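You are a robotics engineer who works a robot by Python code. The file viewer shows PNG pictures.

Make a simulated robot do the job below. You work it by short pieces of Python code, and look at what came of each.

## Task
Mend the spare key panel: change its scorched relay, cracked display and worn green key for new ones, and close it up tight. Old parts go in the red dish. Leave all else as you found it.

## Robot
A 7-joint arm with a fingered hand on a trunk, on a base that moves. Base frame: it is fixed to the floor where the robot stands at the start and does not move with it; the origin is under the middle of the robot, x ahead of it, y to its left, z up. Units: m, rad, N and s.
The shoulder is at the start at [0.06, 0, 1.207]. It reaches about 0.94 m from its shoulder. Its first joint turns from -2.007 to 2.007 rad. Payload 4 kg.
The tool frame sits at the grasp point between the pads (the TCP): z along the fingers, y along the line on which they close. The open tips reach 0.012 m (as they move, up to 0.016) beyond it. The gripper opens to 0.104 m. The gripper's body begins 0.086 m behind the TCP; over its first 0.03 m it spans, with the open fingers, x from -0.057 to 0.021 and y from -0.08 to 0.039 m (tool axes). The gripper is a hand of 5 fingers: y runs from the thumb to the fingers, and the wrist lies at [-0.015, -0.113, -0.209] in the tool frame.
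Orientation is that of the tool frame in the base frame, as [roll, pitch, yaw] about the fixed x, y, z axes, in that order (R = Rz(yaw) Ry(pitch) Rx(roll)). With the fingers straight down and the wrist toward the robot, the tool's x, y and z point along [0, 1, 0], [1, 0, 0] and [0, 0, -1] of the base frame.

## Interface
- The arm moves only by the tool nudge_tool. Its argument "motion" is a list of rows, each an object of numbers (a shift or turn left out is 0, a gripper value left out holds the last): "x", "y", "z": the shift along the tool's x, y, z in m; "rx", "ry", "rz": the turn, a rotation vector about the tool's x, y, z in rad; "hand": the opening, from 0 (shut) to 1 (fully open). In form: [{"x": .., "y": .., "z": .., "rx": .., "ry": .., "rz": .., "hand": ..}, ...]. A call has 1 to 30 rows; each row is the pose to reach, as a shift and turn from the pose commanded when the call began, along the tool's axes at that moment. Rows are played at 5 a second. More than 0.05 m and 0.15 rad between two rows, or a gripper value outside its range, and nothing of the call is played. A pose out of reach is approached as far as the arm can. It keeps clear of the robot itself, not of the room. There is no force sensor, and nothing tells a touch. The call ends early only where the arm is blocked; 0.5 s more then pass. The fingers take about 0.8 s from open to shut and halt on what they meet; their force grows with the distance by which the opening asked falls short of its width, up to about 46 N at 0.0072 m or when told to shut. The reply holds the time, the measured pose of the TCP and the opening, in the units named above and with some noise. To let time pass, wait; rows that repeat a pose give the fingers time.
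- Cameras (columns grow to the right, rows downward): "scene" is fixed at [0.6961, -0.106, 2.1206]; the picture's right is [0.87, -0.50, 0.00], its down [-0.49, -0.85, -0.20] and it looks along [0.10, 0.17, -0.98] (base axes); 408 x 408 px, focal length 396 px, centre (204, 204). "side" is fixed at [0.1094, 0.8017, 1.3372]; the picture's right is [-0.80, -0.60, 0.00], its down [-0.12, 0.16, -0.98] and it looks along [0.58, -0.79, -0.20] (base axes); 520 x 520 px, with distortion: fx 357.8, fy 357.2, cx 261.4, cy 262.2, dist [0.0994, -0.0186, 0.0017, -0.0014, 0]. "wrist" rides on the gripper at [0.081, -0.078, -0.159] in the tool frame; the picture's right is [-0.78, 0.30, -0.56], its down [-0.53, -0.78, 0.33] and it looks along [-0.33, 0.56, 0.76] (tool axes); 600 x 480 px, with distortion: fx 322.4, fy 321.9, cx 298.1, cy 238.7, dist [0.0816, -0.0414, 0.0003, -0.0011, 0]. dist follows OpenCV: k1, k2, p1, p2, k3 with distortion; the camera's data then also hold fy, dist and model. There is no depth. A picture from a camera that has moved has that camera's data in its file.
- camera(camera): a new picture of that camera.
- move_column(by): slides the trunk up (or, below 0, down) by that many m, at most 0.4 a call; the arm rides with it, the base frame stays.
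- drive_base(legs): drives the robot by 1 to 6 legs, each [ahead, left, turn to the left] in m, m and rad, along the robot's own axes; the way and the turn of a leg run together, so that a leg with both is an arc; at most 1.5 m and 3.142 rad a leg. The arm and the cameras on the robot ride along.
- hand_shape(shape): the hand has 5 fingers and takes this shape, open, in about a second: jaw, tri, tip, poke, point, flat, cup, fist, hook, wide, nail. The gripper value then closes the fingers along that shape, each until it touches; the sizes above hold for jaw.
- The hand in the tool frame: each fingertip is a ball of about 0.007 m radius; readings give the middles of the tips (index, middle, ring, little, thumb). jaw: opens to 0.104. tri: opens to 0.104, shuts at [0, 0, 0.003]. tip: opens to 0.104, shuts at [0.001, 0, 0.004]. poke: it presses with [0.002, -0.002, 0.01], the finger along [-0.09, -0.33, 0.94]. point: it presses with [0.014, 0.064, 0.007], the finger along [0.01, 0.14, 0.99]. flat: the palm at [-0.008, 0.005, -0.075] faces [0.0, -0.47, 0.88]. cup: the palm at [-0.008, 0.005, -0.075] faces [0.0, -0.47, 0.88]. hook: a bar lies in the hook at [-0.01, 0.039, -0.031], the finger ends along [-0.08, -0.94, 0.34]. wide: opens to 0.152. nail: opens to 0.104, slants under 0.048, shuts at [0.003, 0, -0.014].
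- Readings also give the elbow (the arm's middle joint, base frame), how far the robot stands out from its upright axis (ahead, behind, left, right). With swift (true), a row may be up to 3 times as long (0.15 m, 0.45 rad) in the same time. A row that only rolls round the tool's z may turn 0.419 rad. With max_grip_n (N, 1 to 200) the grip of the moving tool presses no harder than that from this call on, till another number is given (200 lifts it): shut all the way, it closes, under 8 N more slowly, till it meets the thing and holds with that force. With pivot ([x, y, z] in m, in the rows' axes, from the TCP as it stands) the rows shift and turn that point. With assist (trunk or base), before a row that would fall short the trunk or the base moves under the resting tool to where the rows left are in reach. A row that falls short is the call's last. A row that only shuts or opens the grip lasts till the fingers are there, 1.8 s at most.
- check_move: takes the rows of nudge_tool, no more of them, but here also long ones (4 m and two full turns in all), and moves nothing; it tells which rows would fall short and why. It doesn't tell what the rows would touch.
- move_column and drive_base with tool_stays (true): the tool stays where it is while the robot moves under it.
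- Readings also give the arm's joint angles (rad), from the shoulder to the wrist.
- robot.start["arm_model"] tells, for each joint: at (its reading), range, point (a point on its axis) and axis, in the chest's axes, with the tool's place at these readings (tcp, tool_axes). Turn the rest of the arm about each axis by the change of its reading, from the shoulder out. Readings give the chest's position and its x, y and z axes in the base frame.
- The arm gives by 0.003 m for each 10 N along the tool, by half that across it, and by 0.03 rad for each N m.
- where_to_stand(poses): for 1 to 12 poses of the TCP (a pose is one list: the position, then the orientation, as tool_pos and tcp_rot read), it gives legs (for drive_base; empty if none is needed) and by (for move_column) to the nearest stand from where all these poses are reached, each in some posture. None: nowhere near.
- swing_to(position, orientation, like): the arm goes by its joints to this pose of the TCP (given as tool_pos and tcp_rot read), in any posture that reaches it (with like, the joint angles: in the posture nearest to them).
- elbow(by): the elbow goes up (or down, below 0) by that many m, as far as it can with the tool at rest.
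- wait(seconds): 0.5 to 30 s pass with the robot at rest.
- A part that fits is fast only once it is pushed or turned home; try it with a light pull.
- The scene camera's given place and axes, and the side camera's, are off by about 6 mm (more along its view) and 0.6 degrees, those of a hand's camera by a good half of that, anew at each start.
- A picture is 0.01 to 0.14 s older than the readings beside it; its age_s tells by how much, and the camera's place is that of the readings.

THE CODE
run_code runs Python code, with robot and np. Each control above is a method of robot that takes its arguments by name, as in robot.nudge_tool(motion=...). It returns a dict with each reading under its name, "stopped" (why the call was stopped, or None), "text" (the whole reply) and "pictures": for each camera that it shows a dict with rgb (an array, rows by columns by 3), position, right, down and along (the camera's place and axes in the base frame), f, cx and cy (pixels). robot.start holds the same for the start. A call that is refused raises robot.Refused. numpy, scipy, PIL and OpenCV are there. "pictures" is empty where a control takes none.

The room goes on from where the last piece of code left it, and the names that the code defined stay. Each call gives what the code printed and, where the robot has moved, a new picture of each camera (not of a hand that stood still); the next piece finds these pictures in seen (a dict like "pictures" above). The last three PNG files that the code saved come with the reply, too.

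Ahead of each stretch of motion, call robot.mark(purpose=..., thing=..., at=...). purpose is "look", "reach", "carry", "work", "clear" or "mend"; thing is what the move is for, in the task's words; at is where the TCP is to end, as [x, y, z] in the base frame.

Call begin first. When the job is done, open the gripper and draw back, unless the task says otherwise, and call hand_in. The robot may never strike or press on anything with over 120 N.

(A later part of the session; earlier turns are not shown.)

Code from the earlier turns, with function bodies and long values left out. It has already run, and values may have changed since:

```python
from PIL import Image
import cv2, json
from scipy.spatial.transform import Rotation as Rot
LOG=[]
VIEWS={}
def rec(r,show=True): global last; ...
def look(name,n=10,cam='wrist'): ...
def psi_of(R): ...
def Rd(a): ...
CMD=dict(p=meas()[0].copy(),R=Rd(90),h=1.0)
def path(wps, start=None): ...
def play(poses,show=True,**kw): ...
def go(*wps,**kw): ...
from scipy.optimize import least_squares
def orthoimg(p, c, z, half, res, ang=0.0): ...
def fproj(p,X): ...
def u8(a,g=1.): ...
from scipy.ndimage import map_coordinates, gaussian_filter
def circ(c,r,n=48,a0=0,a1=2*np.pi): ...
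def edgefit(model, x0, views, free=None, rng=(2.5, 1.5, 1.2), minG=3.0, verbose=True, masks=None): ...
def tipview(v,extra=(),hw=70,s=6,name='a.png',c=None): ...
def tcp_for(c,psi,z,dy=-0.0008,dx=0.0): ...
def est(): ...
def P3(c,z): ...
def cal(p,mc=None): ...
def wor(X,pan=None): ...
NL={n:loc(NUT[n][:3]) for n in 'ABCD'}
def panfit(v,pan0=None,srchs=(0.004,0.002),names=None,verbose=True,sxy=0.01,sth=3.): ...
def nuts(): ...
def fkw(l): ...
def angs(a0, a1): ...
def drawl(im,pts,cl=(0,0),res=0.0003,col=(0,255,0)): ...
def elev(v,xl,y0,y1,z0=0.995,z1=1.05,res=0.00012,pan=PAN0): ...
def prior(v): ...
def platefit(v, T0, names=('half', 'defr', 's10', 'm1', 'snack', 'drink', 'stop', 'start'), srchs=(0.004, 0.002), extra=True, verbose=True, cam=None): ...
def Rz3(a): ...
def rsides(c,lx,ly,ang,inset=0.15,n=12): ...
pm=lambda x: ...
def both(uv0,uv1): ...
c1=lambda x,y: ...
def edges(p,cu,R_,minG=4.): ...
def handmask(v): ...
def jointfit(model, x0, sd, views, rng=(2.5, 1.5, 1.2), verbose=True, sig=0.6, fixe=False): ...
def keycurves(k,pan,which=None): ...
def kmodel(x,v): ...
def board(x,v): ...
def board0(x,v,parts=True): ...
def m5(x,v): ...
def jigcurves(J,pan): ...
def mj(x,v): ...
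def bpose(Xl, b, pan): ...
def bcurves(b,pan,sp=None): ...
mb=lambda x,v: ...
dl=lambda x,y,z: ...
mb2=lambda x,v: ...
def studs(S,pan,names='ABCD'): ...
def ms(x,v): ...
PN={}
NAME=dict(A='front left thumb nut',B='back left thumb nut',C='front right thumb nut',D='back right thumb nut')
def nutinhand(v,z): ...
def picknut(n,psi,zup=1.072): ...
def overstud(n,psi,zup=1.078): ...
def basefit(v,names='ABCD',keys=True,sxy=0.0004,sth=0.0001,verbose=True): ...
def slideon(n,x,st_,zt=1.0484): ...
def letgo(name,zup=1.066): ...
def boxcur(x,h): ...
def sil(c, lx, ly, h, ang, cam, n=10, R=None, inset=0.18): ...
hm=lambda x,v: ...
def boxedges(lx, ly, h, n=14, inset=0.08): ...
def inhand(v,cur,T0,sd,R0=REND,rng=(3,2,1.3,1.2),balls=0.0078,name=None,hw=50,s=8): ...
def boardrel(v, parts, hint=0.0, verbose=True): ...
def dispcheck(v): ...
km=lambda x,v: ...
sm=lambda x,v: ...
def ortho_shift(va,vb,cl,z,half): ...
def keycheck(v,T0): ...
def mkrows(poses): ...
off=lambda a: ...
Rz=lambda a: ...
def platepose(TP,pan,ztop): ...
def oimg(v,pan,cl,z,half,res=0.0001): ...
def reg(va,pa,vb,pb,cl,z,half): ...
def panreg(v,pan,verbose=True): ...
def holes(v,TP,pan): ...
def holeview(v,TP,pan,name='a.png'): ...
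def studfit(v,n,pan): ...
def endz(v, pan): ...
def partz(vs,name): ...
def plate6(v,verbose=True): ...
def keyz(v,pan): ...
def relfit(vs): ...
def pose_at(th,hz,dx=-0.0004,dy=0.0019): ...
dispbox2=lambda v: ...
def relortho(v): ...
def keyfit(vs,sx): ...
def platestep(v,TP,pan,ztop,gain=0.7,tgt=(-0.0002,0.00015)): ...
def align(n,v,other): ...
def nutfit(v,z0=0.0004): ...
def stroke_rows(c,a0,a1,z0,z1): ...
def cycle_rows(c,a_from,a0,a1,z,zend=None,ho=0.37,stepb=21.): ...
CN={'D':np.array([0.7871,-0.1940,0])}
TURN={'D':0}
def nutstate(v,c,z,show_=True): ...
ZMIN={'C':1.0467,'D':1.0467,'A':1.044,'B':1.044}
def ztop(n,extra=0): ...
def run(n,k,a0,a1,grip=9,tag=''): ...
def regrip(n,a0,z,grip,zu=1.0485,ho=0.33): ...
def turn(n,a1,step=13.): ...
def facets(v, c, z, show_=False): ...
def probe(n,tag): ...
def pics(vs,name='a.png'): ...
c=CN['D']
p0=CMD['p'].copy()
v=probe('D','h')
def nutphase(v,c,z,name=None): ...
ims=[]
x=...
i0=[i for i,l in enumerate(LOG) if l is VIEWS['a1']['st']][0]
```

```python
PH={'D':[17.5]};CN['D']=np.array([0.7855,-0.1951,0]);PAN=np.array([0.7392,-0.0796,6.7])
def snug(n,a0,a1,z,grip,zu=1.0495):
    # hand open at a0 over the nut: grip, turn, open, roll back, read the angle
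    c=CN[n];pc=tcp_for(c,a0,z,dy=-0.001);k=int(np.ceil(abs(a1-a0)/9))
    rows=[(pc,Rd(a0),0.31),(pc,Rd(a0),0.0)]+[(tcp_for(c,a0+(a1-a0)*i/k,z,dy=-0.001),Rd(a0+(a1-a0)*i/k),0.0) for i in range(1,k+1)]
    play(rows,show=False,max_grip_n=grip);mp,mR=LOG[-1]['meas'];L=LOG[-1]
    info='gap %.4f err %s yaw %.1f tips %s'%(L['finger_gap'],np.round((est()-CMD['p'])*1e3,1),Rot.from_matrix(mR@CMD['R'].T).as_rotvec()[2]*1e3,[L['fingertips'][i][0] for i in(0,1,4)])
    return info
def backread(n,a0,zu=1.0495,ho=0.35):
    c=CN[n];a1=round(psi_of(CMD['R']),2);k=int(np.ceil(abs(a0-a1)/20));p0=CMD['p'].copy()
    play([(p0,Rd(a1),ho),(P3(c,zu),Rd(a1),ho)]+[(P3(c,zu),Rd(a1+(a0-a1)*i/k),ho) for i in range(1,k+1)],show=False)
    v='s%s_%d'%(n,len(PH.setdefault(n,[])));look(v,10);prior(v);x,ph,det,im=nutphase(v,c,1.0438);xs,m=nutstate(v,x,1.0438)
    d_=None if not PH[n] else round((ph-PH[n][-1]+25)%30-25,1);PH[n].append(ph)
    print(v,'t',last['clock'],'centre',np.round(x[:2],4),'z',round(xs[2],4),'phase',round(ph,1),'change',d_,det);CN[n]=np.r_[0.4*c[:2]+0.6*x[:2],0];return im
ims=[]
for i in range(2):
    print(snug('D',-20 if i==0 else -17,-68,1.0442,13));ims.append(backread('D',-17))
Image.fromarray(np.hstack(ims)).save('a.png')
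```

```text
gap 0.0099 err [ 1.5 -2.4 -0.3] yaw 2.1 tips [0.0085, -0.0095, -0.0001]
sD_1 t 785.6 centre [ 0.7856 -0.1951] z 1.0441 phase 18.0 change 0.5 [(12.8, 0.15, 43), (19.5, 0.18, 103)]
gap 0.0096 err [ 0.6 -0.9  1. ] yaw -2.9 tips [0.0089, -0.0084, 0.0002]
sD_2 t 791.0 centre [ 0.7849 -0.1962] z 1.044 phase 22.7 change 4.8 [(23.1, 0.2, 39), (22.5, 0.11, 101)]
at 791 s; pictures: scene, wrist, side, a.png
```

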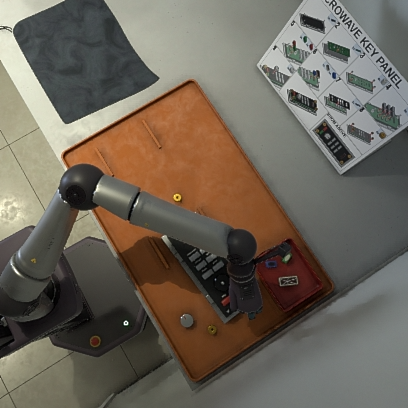

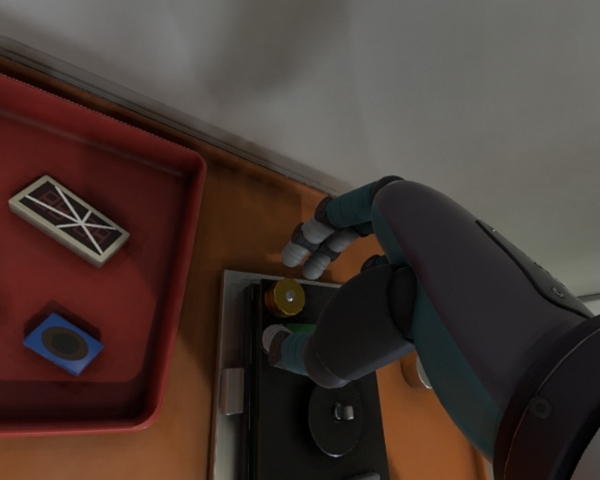

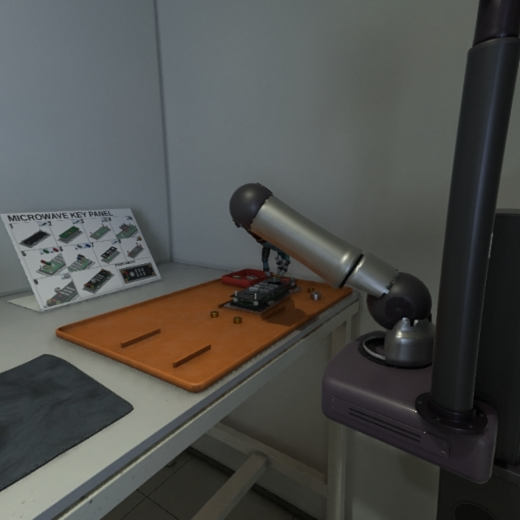

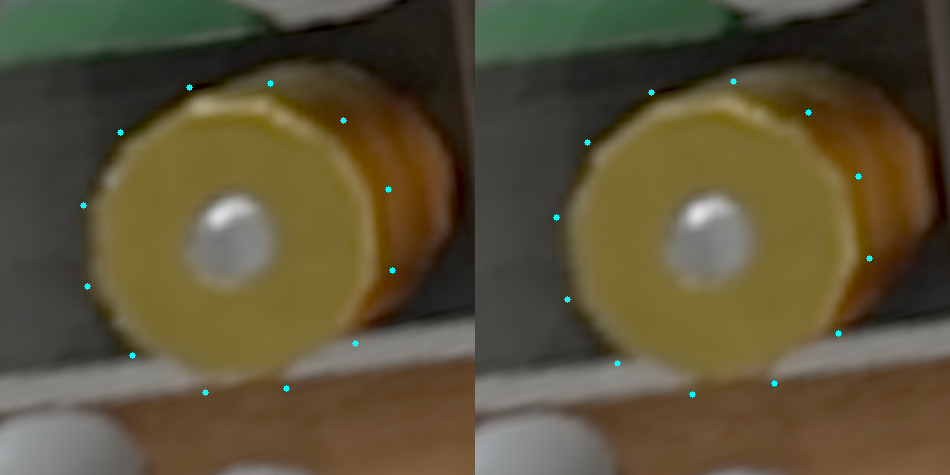

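```python
print(snug('D',-17,-54,1.0442,13));va=probe('D','i');im=backread('D',-17)
Image.fromarray(np.hstack([ims[1],u8(orthoimg(cal(VIEWS[va]),CN['D'][:2],1.0438,0.019,0.00008,0),2.0),im])).save('a.png')
```

```text
gap 0.0084 err [ 1.7 -2.7  0.9] yaw 1.2 tips [0.0077, -0.0094, 0.0018]
tD_i psi -54.0 nut [ 0.7852 -0.1958  1.0445] flats [(np.float64(nan), nan), (np.float64(3.4), 0.69)] gap 0.0084 err [ 1.7 -2.7  0.9] yaw 1.2 tips x [0.0077, -0.0094, 0.0018]
sD_3 t 796.3 centre [ 0.7844 -0.1955] z 1.0438 phase 21.8 change -1.0 [(19.7, 0.11, 43), (22.4, 0.15, 90)]
at 796 s; pictures: scene, wrist, side, a.png
```

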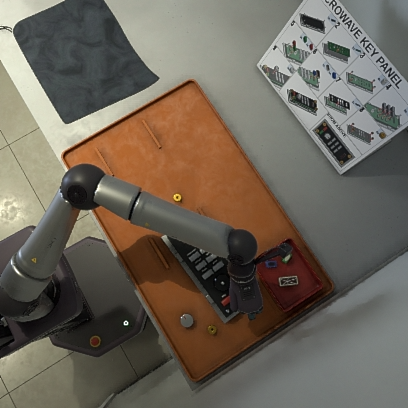

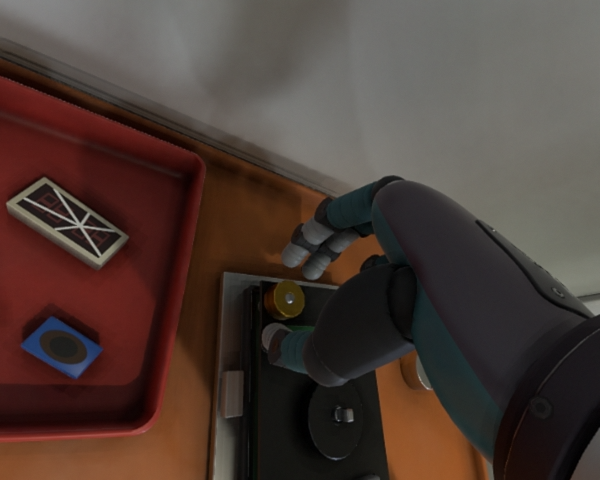

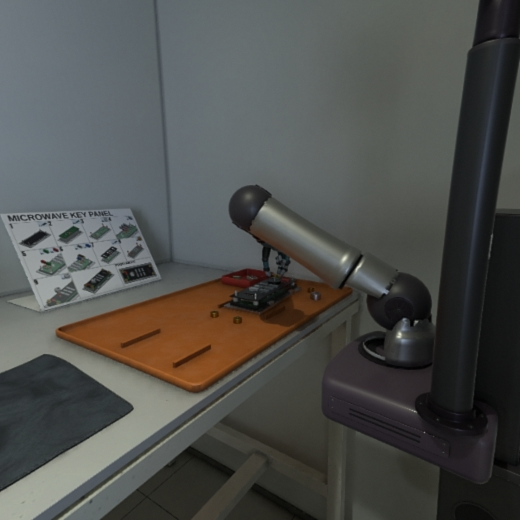

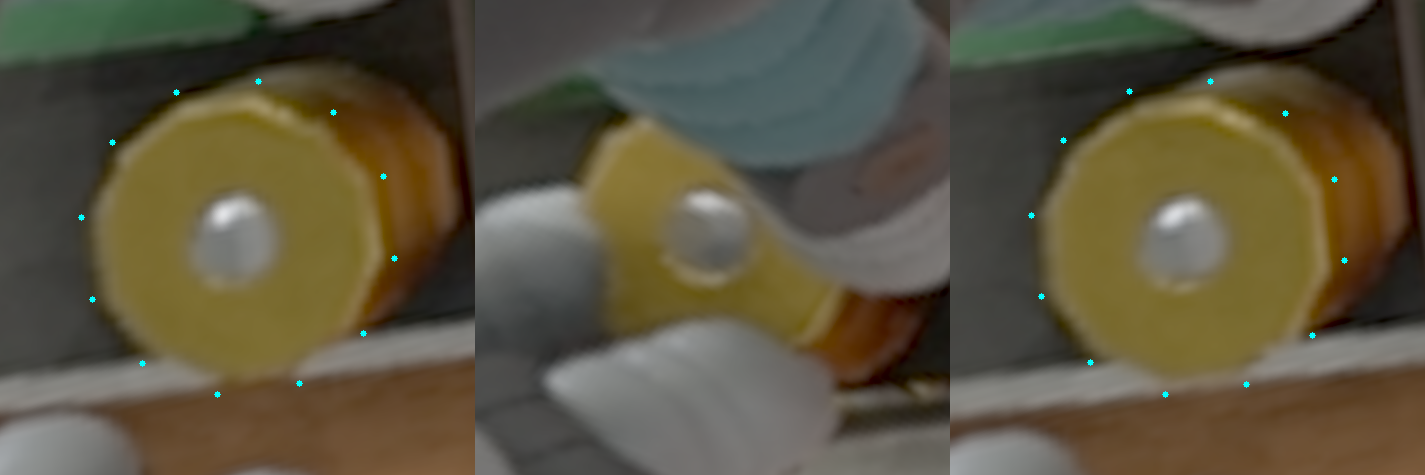

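```python
print(snug('D',-17,-39,1.0442,13));im2=backread('D',-17)
Image.fromarray(np.hstack([im,im2])).save('a.png')
```

```text
gap 0.0055 err [ 1.4 -0.8 -0.3] yaw -0.2 tips [0.0091, -0.0076, -0.0032]
sD_4 t 801.0 centre [ 0.7848 -0.1956] z 1.044 phase 14.2 change -7.6 [(12.1, 0.11, 59), (15.4, 0.12, 97)]
at 801 s; pictures: scene, wrist, side, a.png
```

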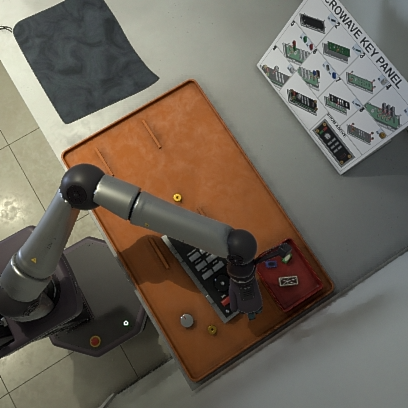

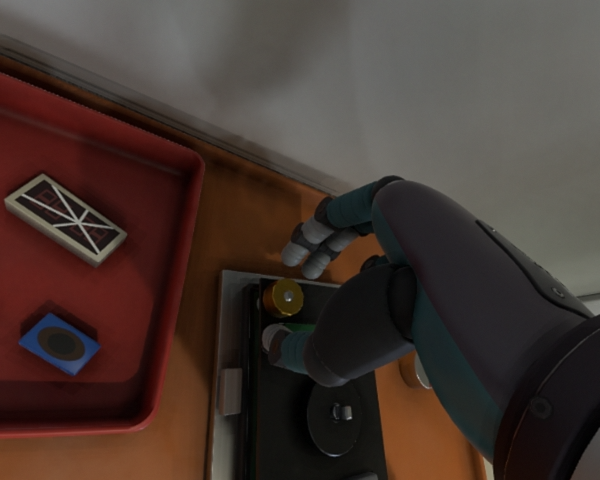

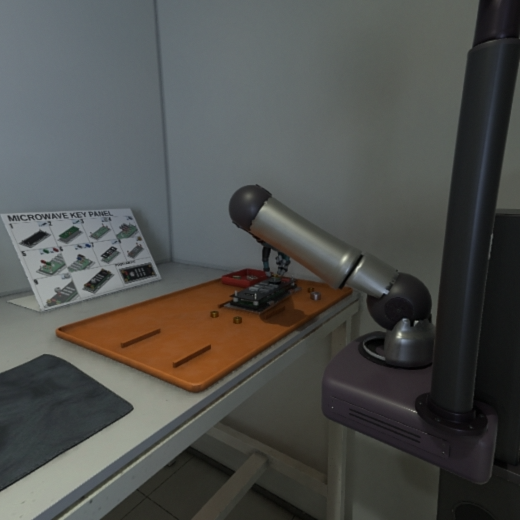

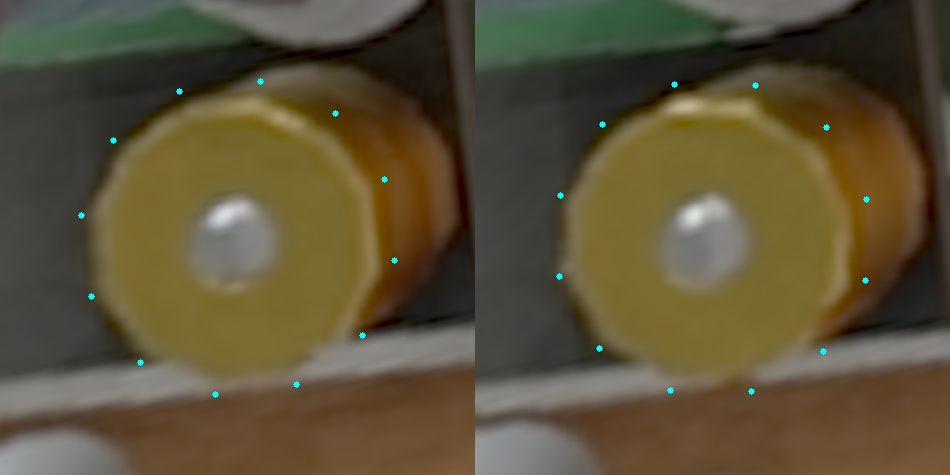

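```python
c=CN['D'];z=1.0448;pc=tcp_for(c,-17,z,dy=-0.001)
play([(pc,Rd(-17),0.31),(pc,Rd(-17),0.0)],show=False,max_grip_n=9)
vs=[]
for i,a in enumerate((-17,-27,-37,-47,-57,-67)):
    if i:turn('D',a,10)
    v='trD%d'%i;look(v,10);prior(v);vs.append(v);L=LOG[-1];mp,mR=L['meas']
    x,ph,det,im=nutphase(v,c,1.0438)
    print(a,'phase',round(ph,1),det,'gap',L['finger_gap'],np.round((est()-CMD['p'])*1e3,1),round(Rot.from_matrix(mR@CMD['R'].T).as_rotvec()[2]*1e3,1))
ims=[u8(orthoimg(cal(VIEWS[v]),nutstate(v,c,1.044)[0][:2],1.0438,0.018,0.00007,0),2.0) for v in vs]
Image.fromarray(np.vstack([np.hstack(ims[:3]),np.hstack(ims[3:])])).save('a.png')
```

```text
-17 phase 14.9 [(11.4, 0.09, 43), (16.7, 0.25, 28)] gap 0.0156 [ 0.3 -0.9 -0.2] -2.5
-27 phase 11.1 [(11.1, 0.12, 36), None] gap 0.0138 [ 0.1 -1.  -0.4] 2.7
-37 phase 13.4 [(13.4, 0.15, 31), None] gap 0.012 [ 1.2 -1.3 -0.5] 5.6
-47 phase 3.1 [(3.1, 0.05, 29), None] gap 0.0111 [ 0.8 -2.2 -0.7] 4.1
-57 phase 7.7 [(7.7, 0.2, 55), None] gap 0.0121 [-0.1  0.2 -0.3] 4.5
-67 phase 0.0 [None, None] gap 0.0122 [ 0.8 -1.3 -0.2] 4.2
at 808 s; pictures: scene, wrist, side, a.png
```

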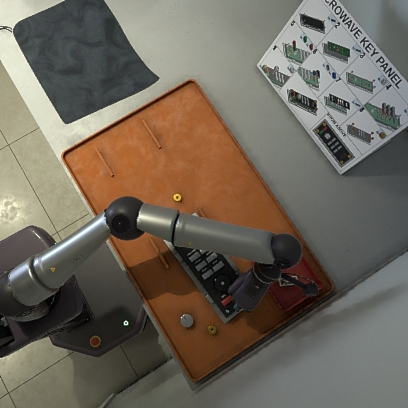

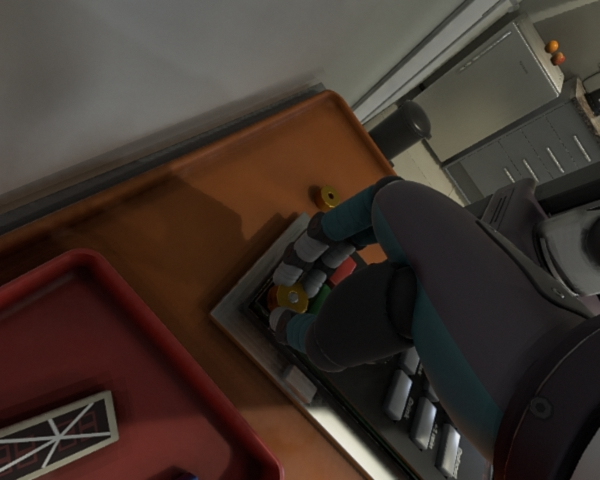

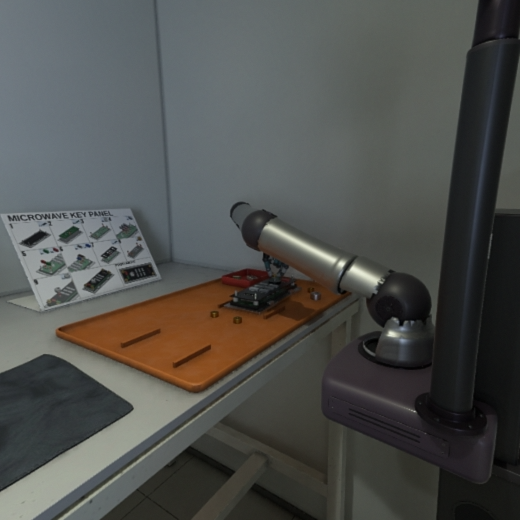

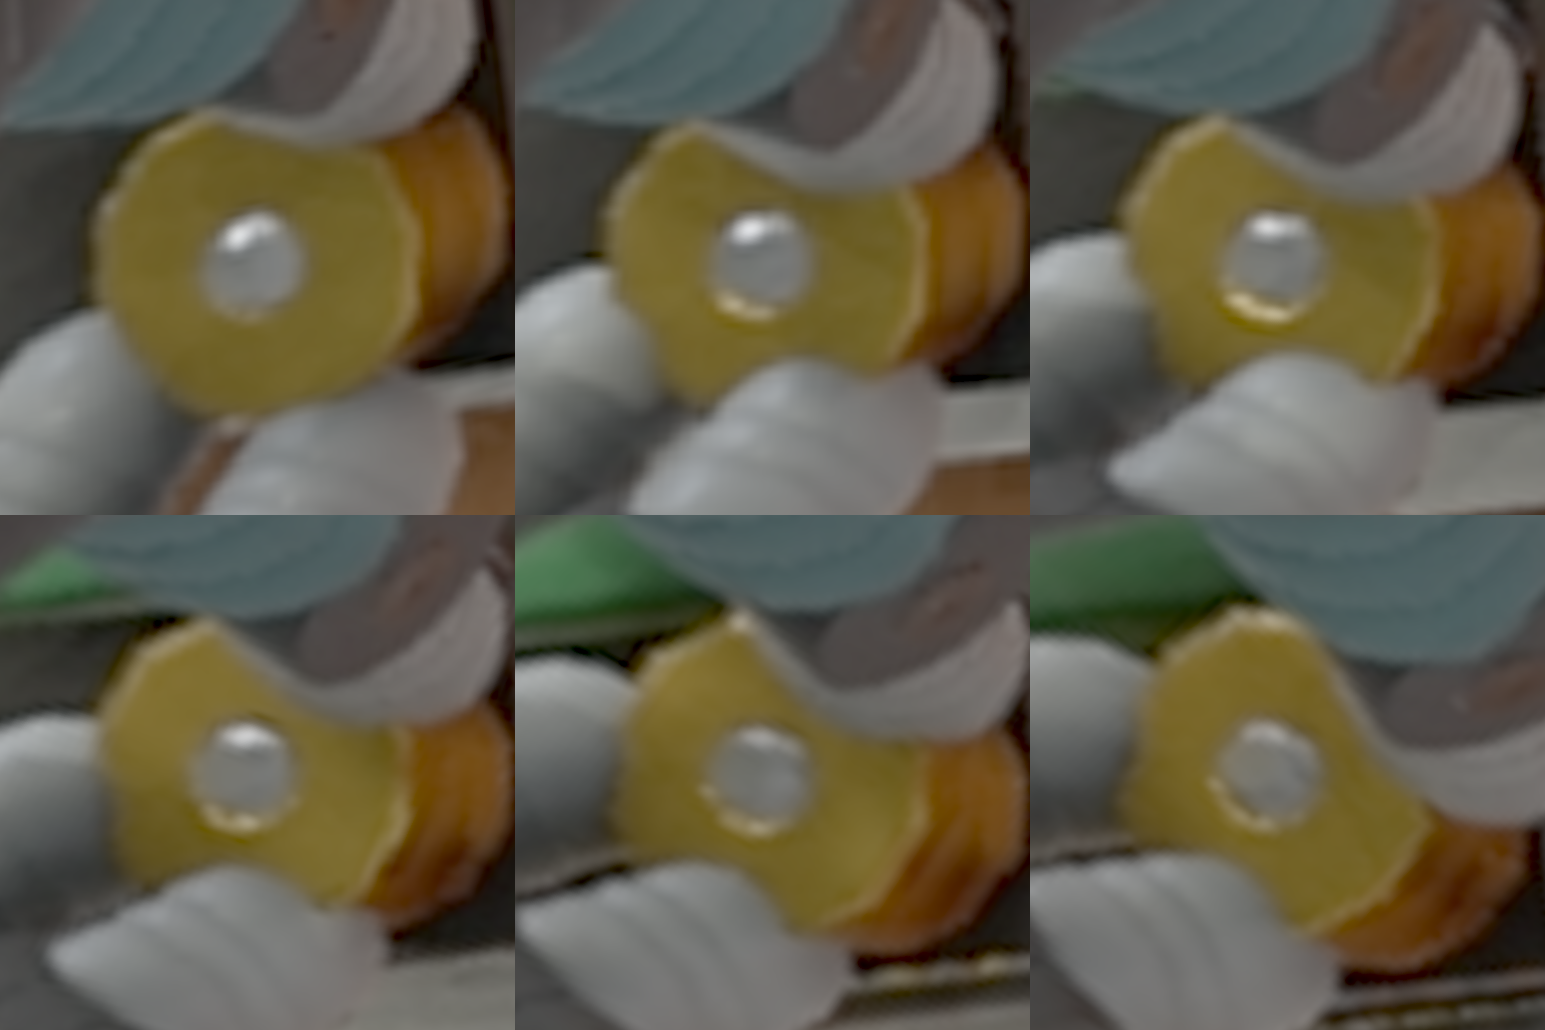

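```python
def track(n,angles,z,grip,tag,zu=1.0495):
    c=CN[n];a0=angles[0];a1=round(psi_of(CMD['R']),2);k=int(np.ceil(abs(a0-a1)/20));pc=tcp_for(c,a0,z,dy=-0.001);p0=CMD['p'].copy()
    rows=[]
    if k:rows=[(p0,Rd(a1),0.34),(P3(c,zu),Rd(a1),0.34)]+[(P3(c,zu),Rd(a1+(a0-a1)*i/k),0.34) for i in range(1,k+1)]
    play(rows+[(pc,Rd(a0),0.31),(pc,Rd(a0),0.0)],show=False,max_grip_n=grip)
    vs=[]
    for i,a in enumerate(angles):
        if i:turn(n,a,10)
        v='tr%s%s%d'%(n,tag,i);look(v,10);prior(v);vs.append(v);L=LOG[-1];mp,mR=L['meas']
        print(a,'gap',L['finger_gap'],np.round((est()-CMD['p'])*1e3,1),round(Rot.from_matrix(mR@CMD['R'].T).as_rotvec()[2]*1e3,1))
    ims=[]
    for v in vs:
        x=nutstate(v,c,1.044)[0];im=u8(orthoimg(cal(VIEWS[v]),x[:2],1.0438,0.018,0.00007,0),2.0).copy()
        for j in range(12):a=np.radians(15+30*j);cv2.circle(im,(int(257+180*np.cos(a)),int(257-180*np.sin(a))),2,(0,255,255),-1)
        ims.append(im)
    h=(len(ims)+1)//2;ims+=[ims[0]*0]*(2*h-len(ims));Image.fromarray(np.vstack([np.hstack(ims[:h]),np.hstack(ims[h:])])).save('a.png');return vs
vs=track('D',(-17,-28,-39,-50,-61),1.0448,15,'b')
```

```text
-17 gap 0.0135 [ 0.2 -0.9 -1. ] -1.8
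-28 gap 0.0135 [ 1.1 -1.4 -1.2] 6.4
-39 gap 0.0124 [ 0.8 -1.4 -1.3] 2.4
-50 gap 0.0128 [ 1.7 -2.8 -1.1] 1.1
-61 gap 0.0128 [ 1.9 -4.7  0. ] 7.6
at 817 s; pictures: scene, wrist, side, a.png
```

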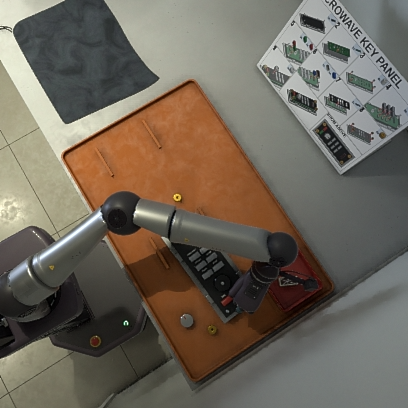

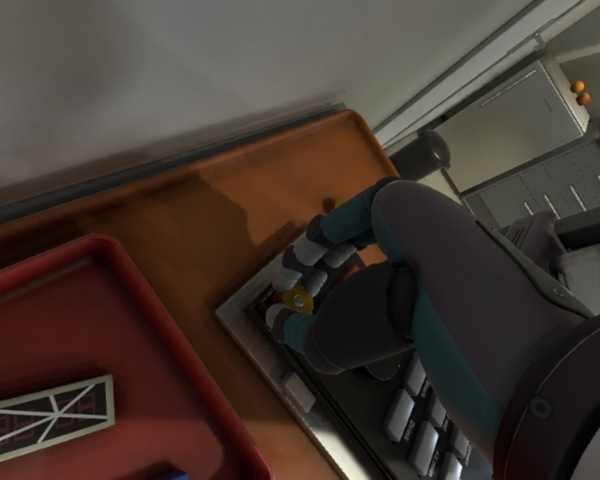

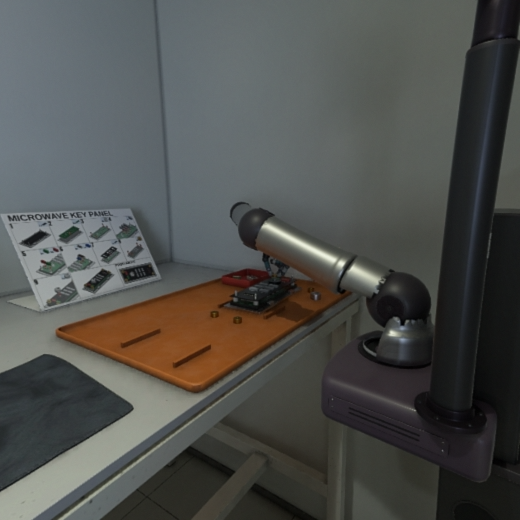

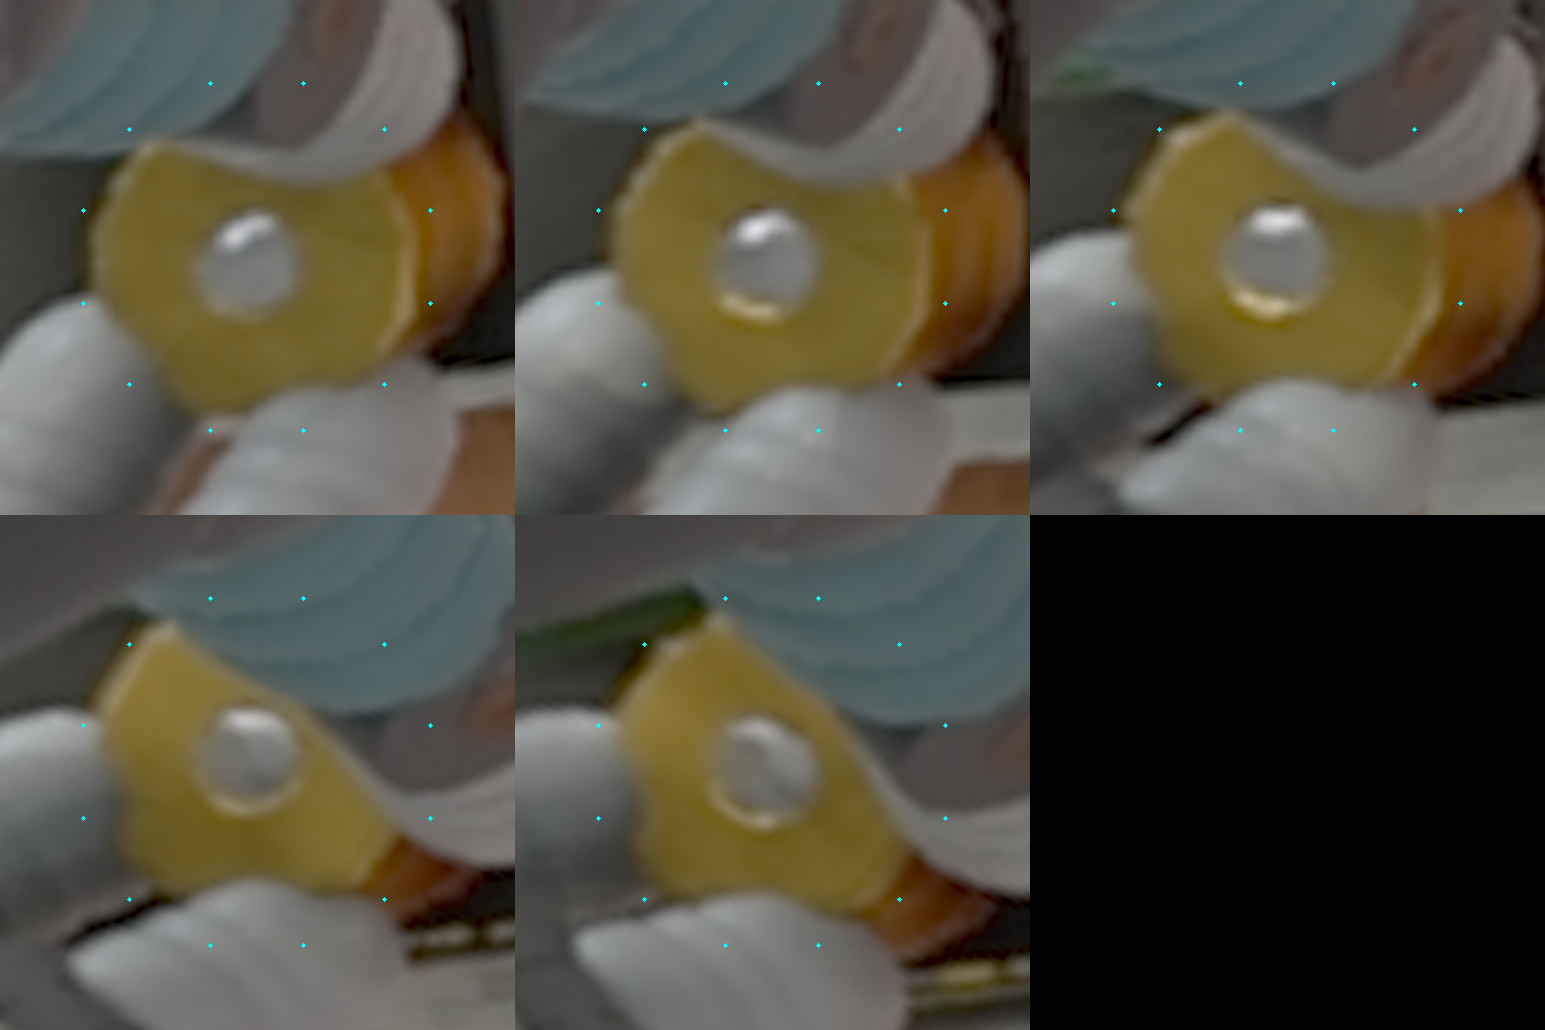

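```python
print(CMD['p'],round(psi_of(CMD['R']),1),last['clock'])
c=CN['D'];p0=CMD['p'].copy();robot.mark(purpose='clear',thing=NAME['D'],at=[c[0],c[1],1.07])
play([(p0,CMD['R'],0.38)]+path([(P3(c,1.056),None,0.38,0.012),(P3(c+np.array([-0.002,0.004,0]),1.072),-52,0.37,0.02)],start=(p0,CMD['R'],0.38)),show=False)
look('Dend',10);prior('Dend');x,ph,det,im=nutphase('Dend',c,1.0438);print(x,ph,det)
s=PN['A'][:2];robot.mark(purpose='reach',thing=NAME['A'],at=[s[0],s[1],1.0087])
go((P3([0.725,-0.02],1.078),45,0.37,0.04))
look('Dend2',10);prior('Dend2');pan=basefit('Dend2',names='ABC',keys=False,sxy=0.003,sth=0.001);PAN=pan.copy();print(panfit('Dend2',sxy=0.002,sth=0.5))
Image.fromarray(im).save('a.png')
rows=mkrows(path([(P3(wor(NL['A']),1.05),45,None,1)])+[(P3(wor(NL['A']),1.046),Rd(a),None) for a in (60,80,100,120,140,120,100,80,60,40,20,0,-20,-40,-55,-68)]);print(robot.check_move(motion=rows)['text'])
```

```text
[ 0.7839 -0.1961  1.0448] -61.0 816.5
[ 0.7839 -0.1955  1.0438] 12.17987246787613 [(11.3, 0.17, 80), (13.3, 0.1, 110)]
t 822.0 cmd [ 0.725 -0.02   1.078] 45.0 | err mm [ 1.1  0.2 -2.7] mrad [-1.6 -1.4  1.3] | read-meas [-1.3  0.7  1. ] gap 0.0404 q [-1.005, 0.391, -1.368, 1.986, 0.127, 0.499, 0.459] stop None
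joint [737.75 -79.36   6.67] n [80] med 0.17
Dend2 panel [737.8 -78.8] 6.98 ['defr', 's10', 'm1'] rms 0.08
[ 0.7378 -0.0788  6.98  ]
every row is in reach
fingertips at the last pose, as now bent (base frame): [[0.669, 0.019, 1.041], [0.663, 0.036, 1.041], [0.688, 0.064, 1.1], [0.685, 0.074, 1.106], [0.717, 0.048, 1.042]]
at 822 s; pictures: scene, wrist, side, a.png
```

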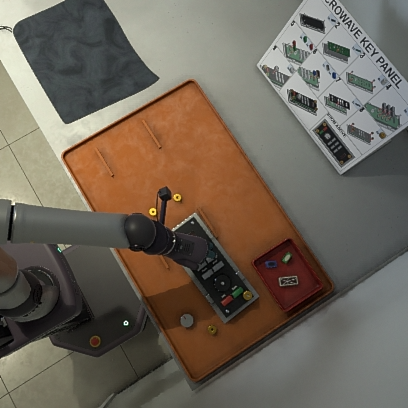

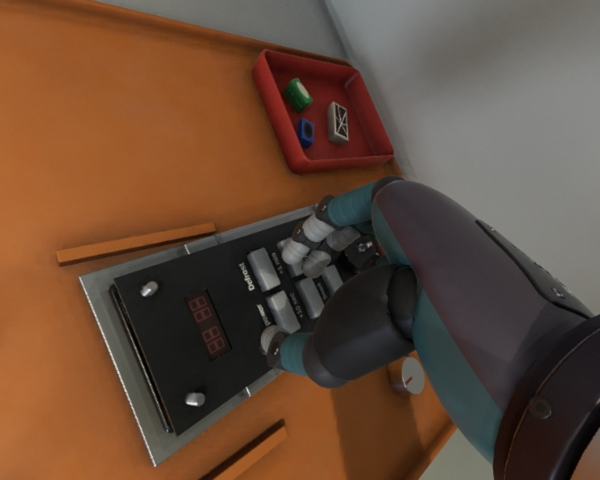

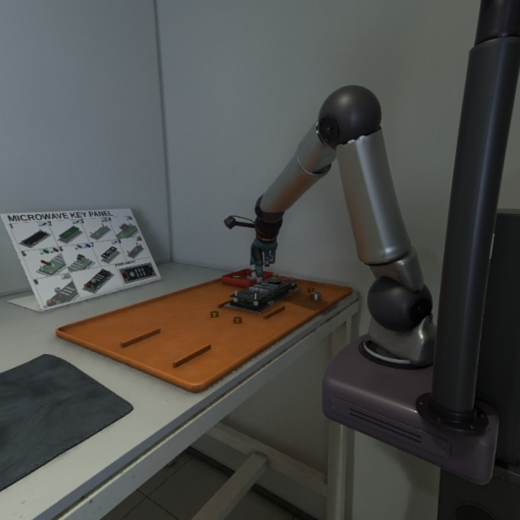

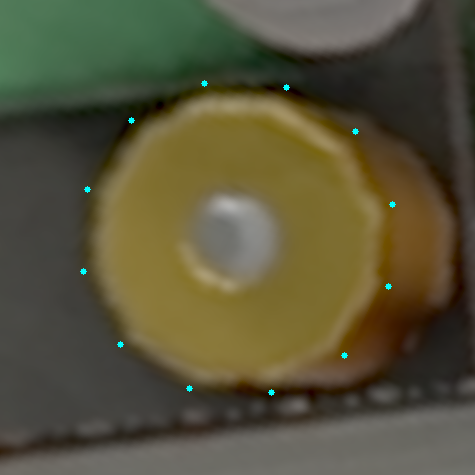

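```python
print(ZMIN,TURN,CN,NAME)
sc=robot.camera(camera='scene')['pictures']['scene']['rgb'];sd=robot.camera(camera='side')['pictures']['side']['rgb'];wr=robot.camera(camera='wrist')['pictures']['wrist']['rgb']
Image.fromarray(sc).resize((816,816),Image.LANCZOS).save('a.png');Image.fromarray(wr).resize((1200,960),Image.LANCZOS).save('b.png')
```

```text
{'C': 1.0467, 'D': 1.0467, 'A': 1.044, 'B': 1.044} {'D': 1424} {'D': array([ 0.7848, -0.1956,  0.    ])} {'A': 'front left thumb nut', 'B': 'back left thumb nut', 'C': 'front right thumb nut', 'D': 'back right thumb nut'}
at 822 s; pictures: a.png, b.png
```

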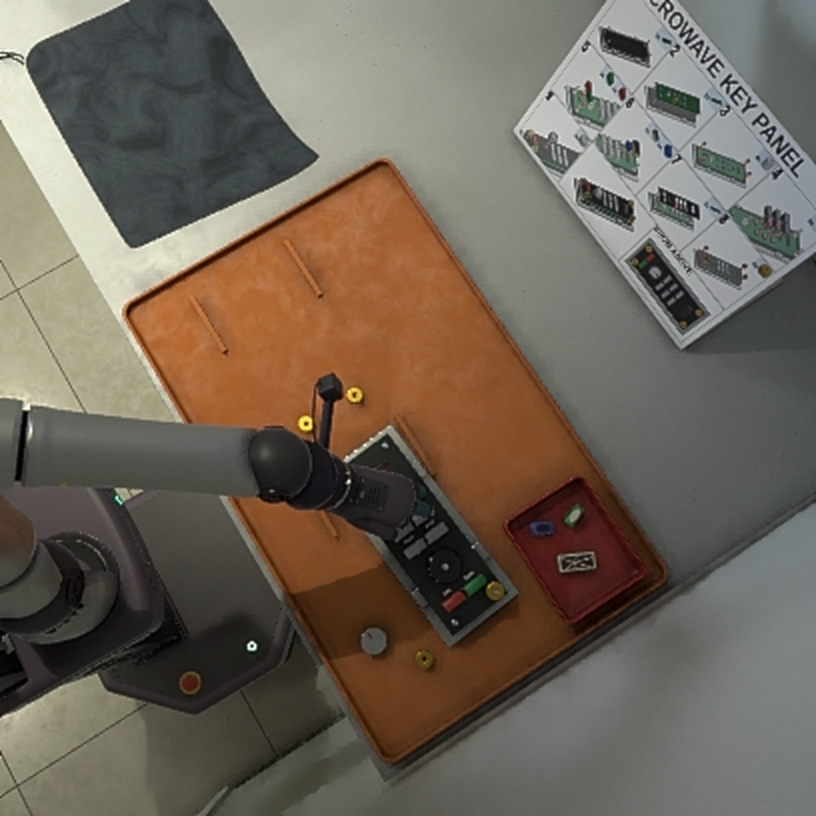

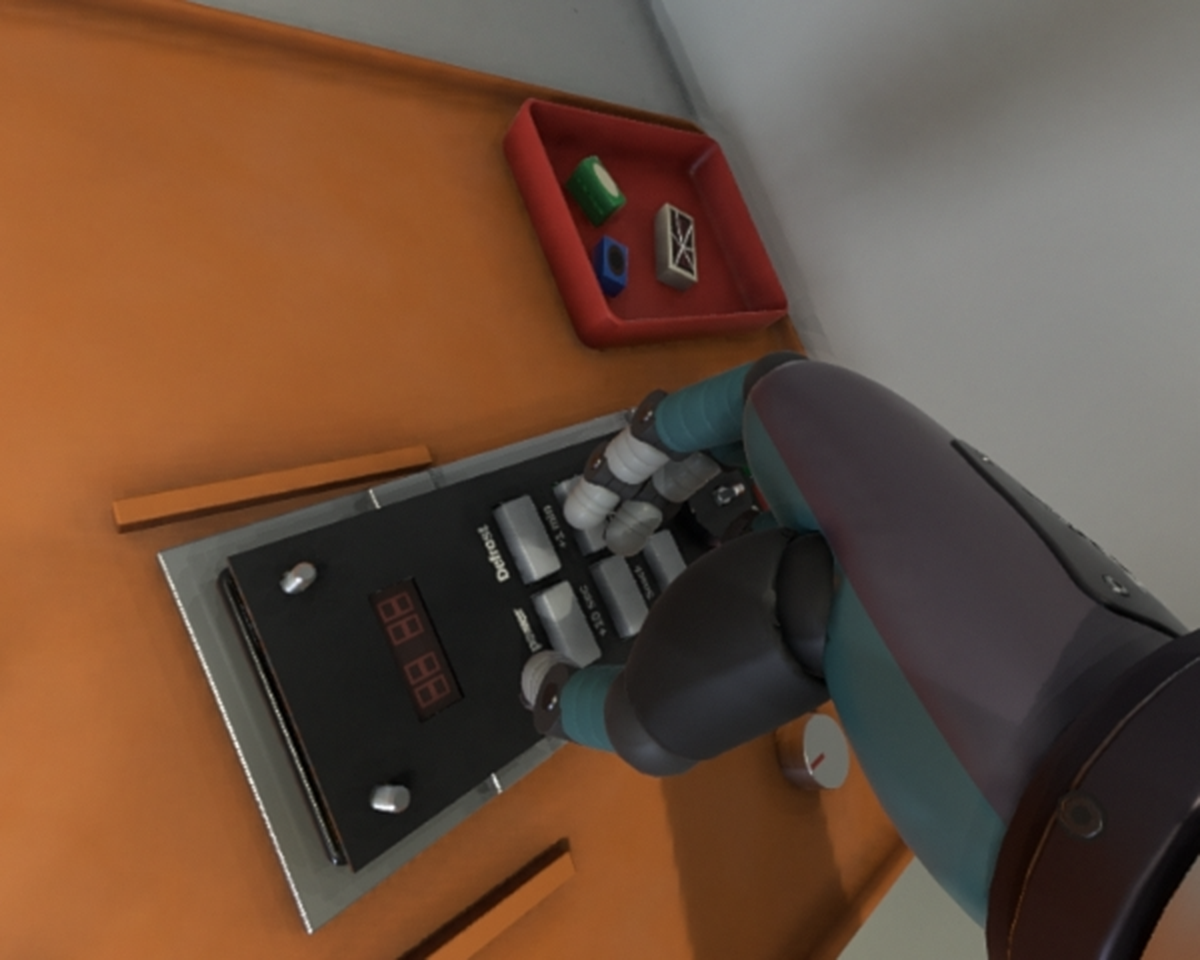

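```python
picknut('A',90)
v=overstud('A',90)
x,st_,pan=align('A',v,'B')
```

```text
t 824.4 cmd [0.68   0.1304 1.032 ] 90.0 | err mm [-1.  -1.2 -0.1] mrad [-2.4  1.1 -0.4] | read-meas [ 0.2  1.5 -0.9] gap 0.0368 q [-1.44, 0.082, -1.422, 2.257, 0.222, 0.236, -0.154] stop None
nut seen [0.6771 0.1317] was [0.68   0.1304] hand err [-0.0006 -0.0012 -0.0003]
t 827.1 cmd [0.6783 0.1324 1.0087] 90.0 | err mm [-0.1 -1.2 -0.8] mrad [-3.1  1.1 -1.2] | read-meas [ 0.2  2.4 -0.1] gap 0.0159 q [-1.04, 0.129, -1.021, 2.288, 0.473, 0.157, -0.384] stop None
gap 0.0159
t 829.7 cmd [0.6919 0.0367 1.064 ] 90.0 | err mm [-0.2 -0.9 -1.2] mrad [-3.5  1.8  1.8] | read-meas [-0.7  0.9 -0.1] gap 0.0159 q [-1.635, -0.03, -1.89, 2.147, 0.347, 0.38, -0.546] stop None
gap 0.0159
pan [ 0.7373 -0.0793  6.7093] other stud residual [array([-0.0005,  0.0004])] stud [0.6906 0.0367] nut [0.6919 0.0357 1.0627] in hand [0.0002 0.0003 0.0004]
at 830 s; pictures: scene, wrist, side, a.png
```

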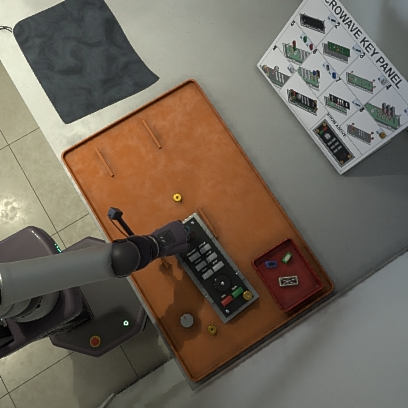

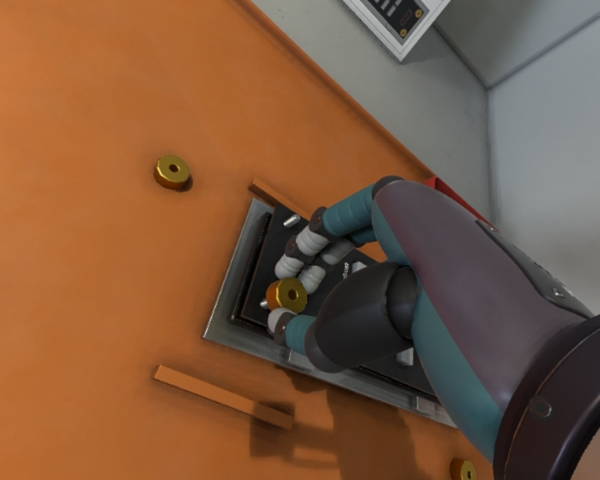

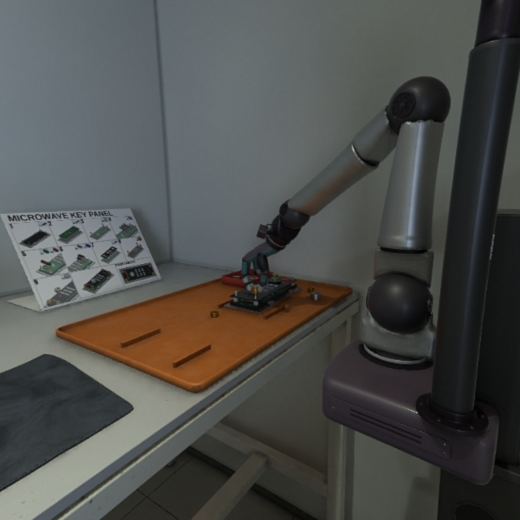

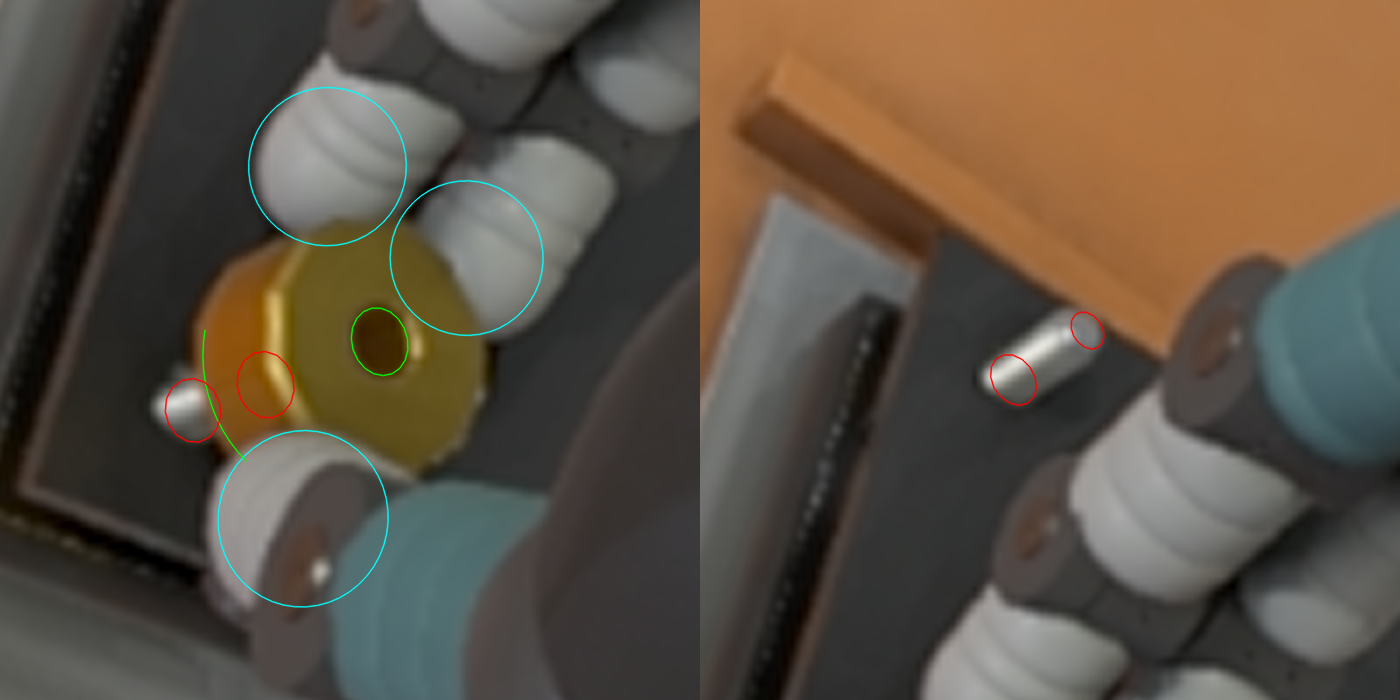

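```python
st2=st_+[-0.0004,0.0003,0]
v,dz=slideon('A',x,st2)
xx,T,m=nutfit(v);print(xx,T)
tipview(v,m(xx)+[(circ([*st2[:2],1.0472],0.0021,16),(255,0,0))],hw=50,s=8,name='a.png');
```

```text
t 831.3 cmd [0.6901 0.0381 1.0484] 90.0 | err mm [-0.8 -0.4 -0. ] mrad [-2.8  0.8 -0.1] | read-meas [ 0.9  0.4 -0.5] gap 0.0159 q [-1.709, -0.089, -1.934, 2.175, 0.213, 0.314, -0.435] stop None
dz 1.9989802951370095e-05 gap 0.0159
[0.6902 0.0375 1.048 ] [0.0005 0.0003 0.0004]
at 831 s; pictures: scene, wrist, side, a.png
```

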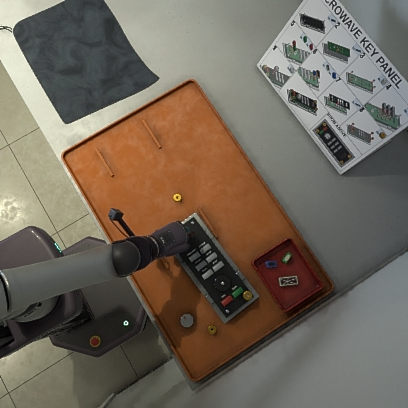

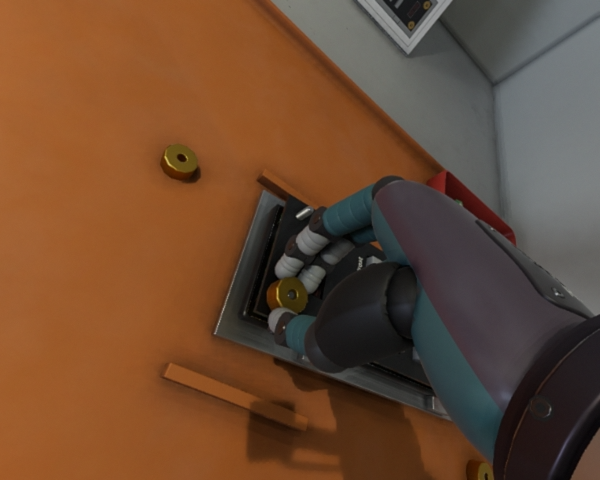

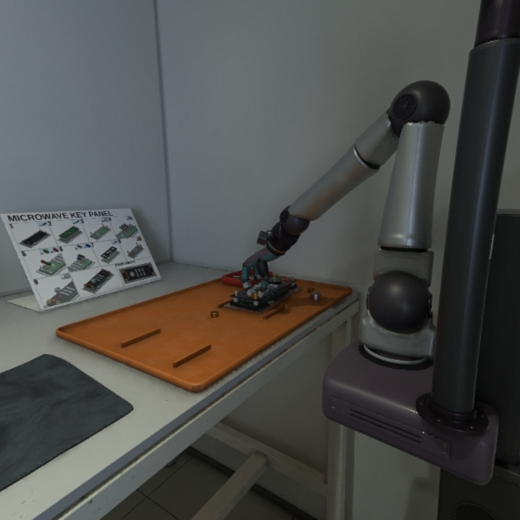

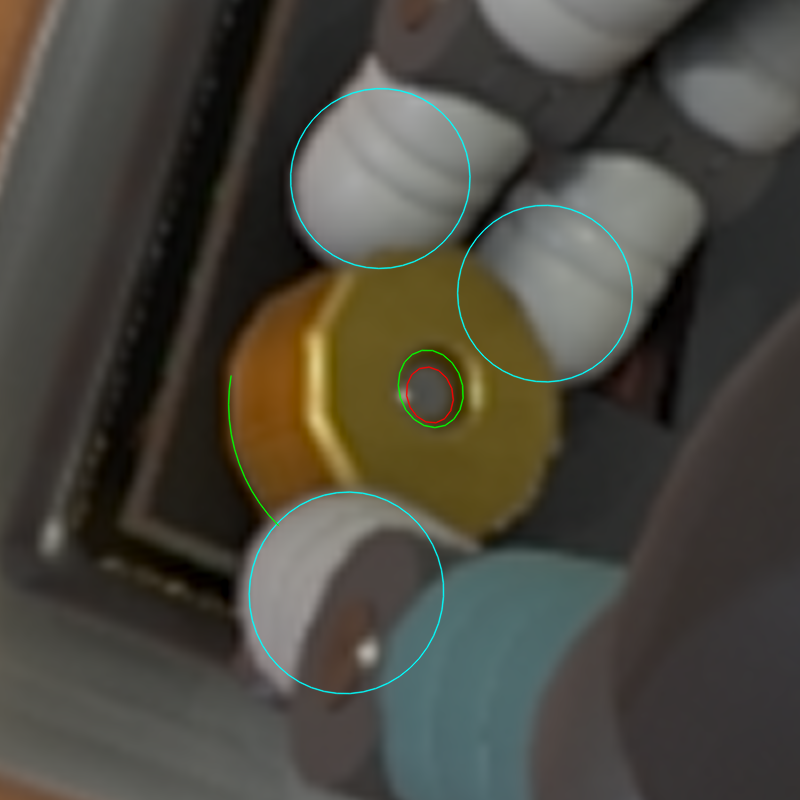

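```python
tips=np.array(last['fingertips']);print(tips)
CN['A']=np.array([0.6906,0.0375,0.]);TURN['A']=0;c=CN['A']
robot.mark(purpose='work',thing=NAME['A'],at=[c[0],c[1],1.0445])
play(stroke_rows(c,90,-68,1.0481,1.0478),max_grip_n=9);TURN['A']=158
v='nA_158';look(v,8);prior(v);x,m=nutstate(v,c,1.048);print('nut',x,'dz',(est()-CMD['p'])*1e3)
p=CMD['p'].copy()
go((p+[0,0,0.004],None,None,0.002))
v2='nA_pull';look(v2,8);prior(v2);x2,m2=nutstate(v2,c,1.048);print('nut',x2,'dz',(est()-CMD['p'])*1e3,last['finger_gap'])
Image.fromarray(np.hstack([tipview(v,m(x),hw=50,s=7,name=None),tipview(v2,m2(x2),hw=50,s=7,name=None)])).save('a.png')
```

```text
[[ 0.0088  0.0154  0.0043]
 [-0.0082  0.0146  0.0042]
 [-0.0253 -0.0039 -0.0658]
 [-0.0376 -0.0052 -0.0703]
 [-0.0001 -0.0154  0.0035]]
t 833.0 cmd [0.6897 0.0371 1.0478] -68.0 | err mm [-1.5 -0.5 -0.6] mrad [  -0.7    1.5 1877.5] | read-meas [1.2 1.3 0.5] gap 0.0164 q [-1.965, -0.309, -1.766, 2.121, -1.154, 0.946, 1.742] stop None
nut [0.6901 0.0379 1.0476] dz [-0.6542 -0.6167 -0.084 ]
t 833.9 cmd [0.6897 0.0371 1.0518] -68.0 | err mm [-0.5 -1.7 -0.4] mrad [   0.2    2.4 1874.1] | read-meas [-0.7  1.7 -0.7] gap 0.0159 q [-1.967, -0.283, -1.784, 2.117, -1.124, 0.929, 1.717] stop None
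nut [0.6904 0.0367 1.0472] dz [-0.6307 -1.5551 -0.4695] 0.0159
at 834 s; pictures: scene, wrist, side, a.png
```

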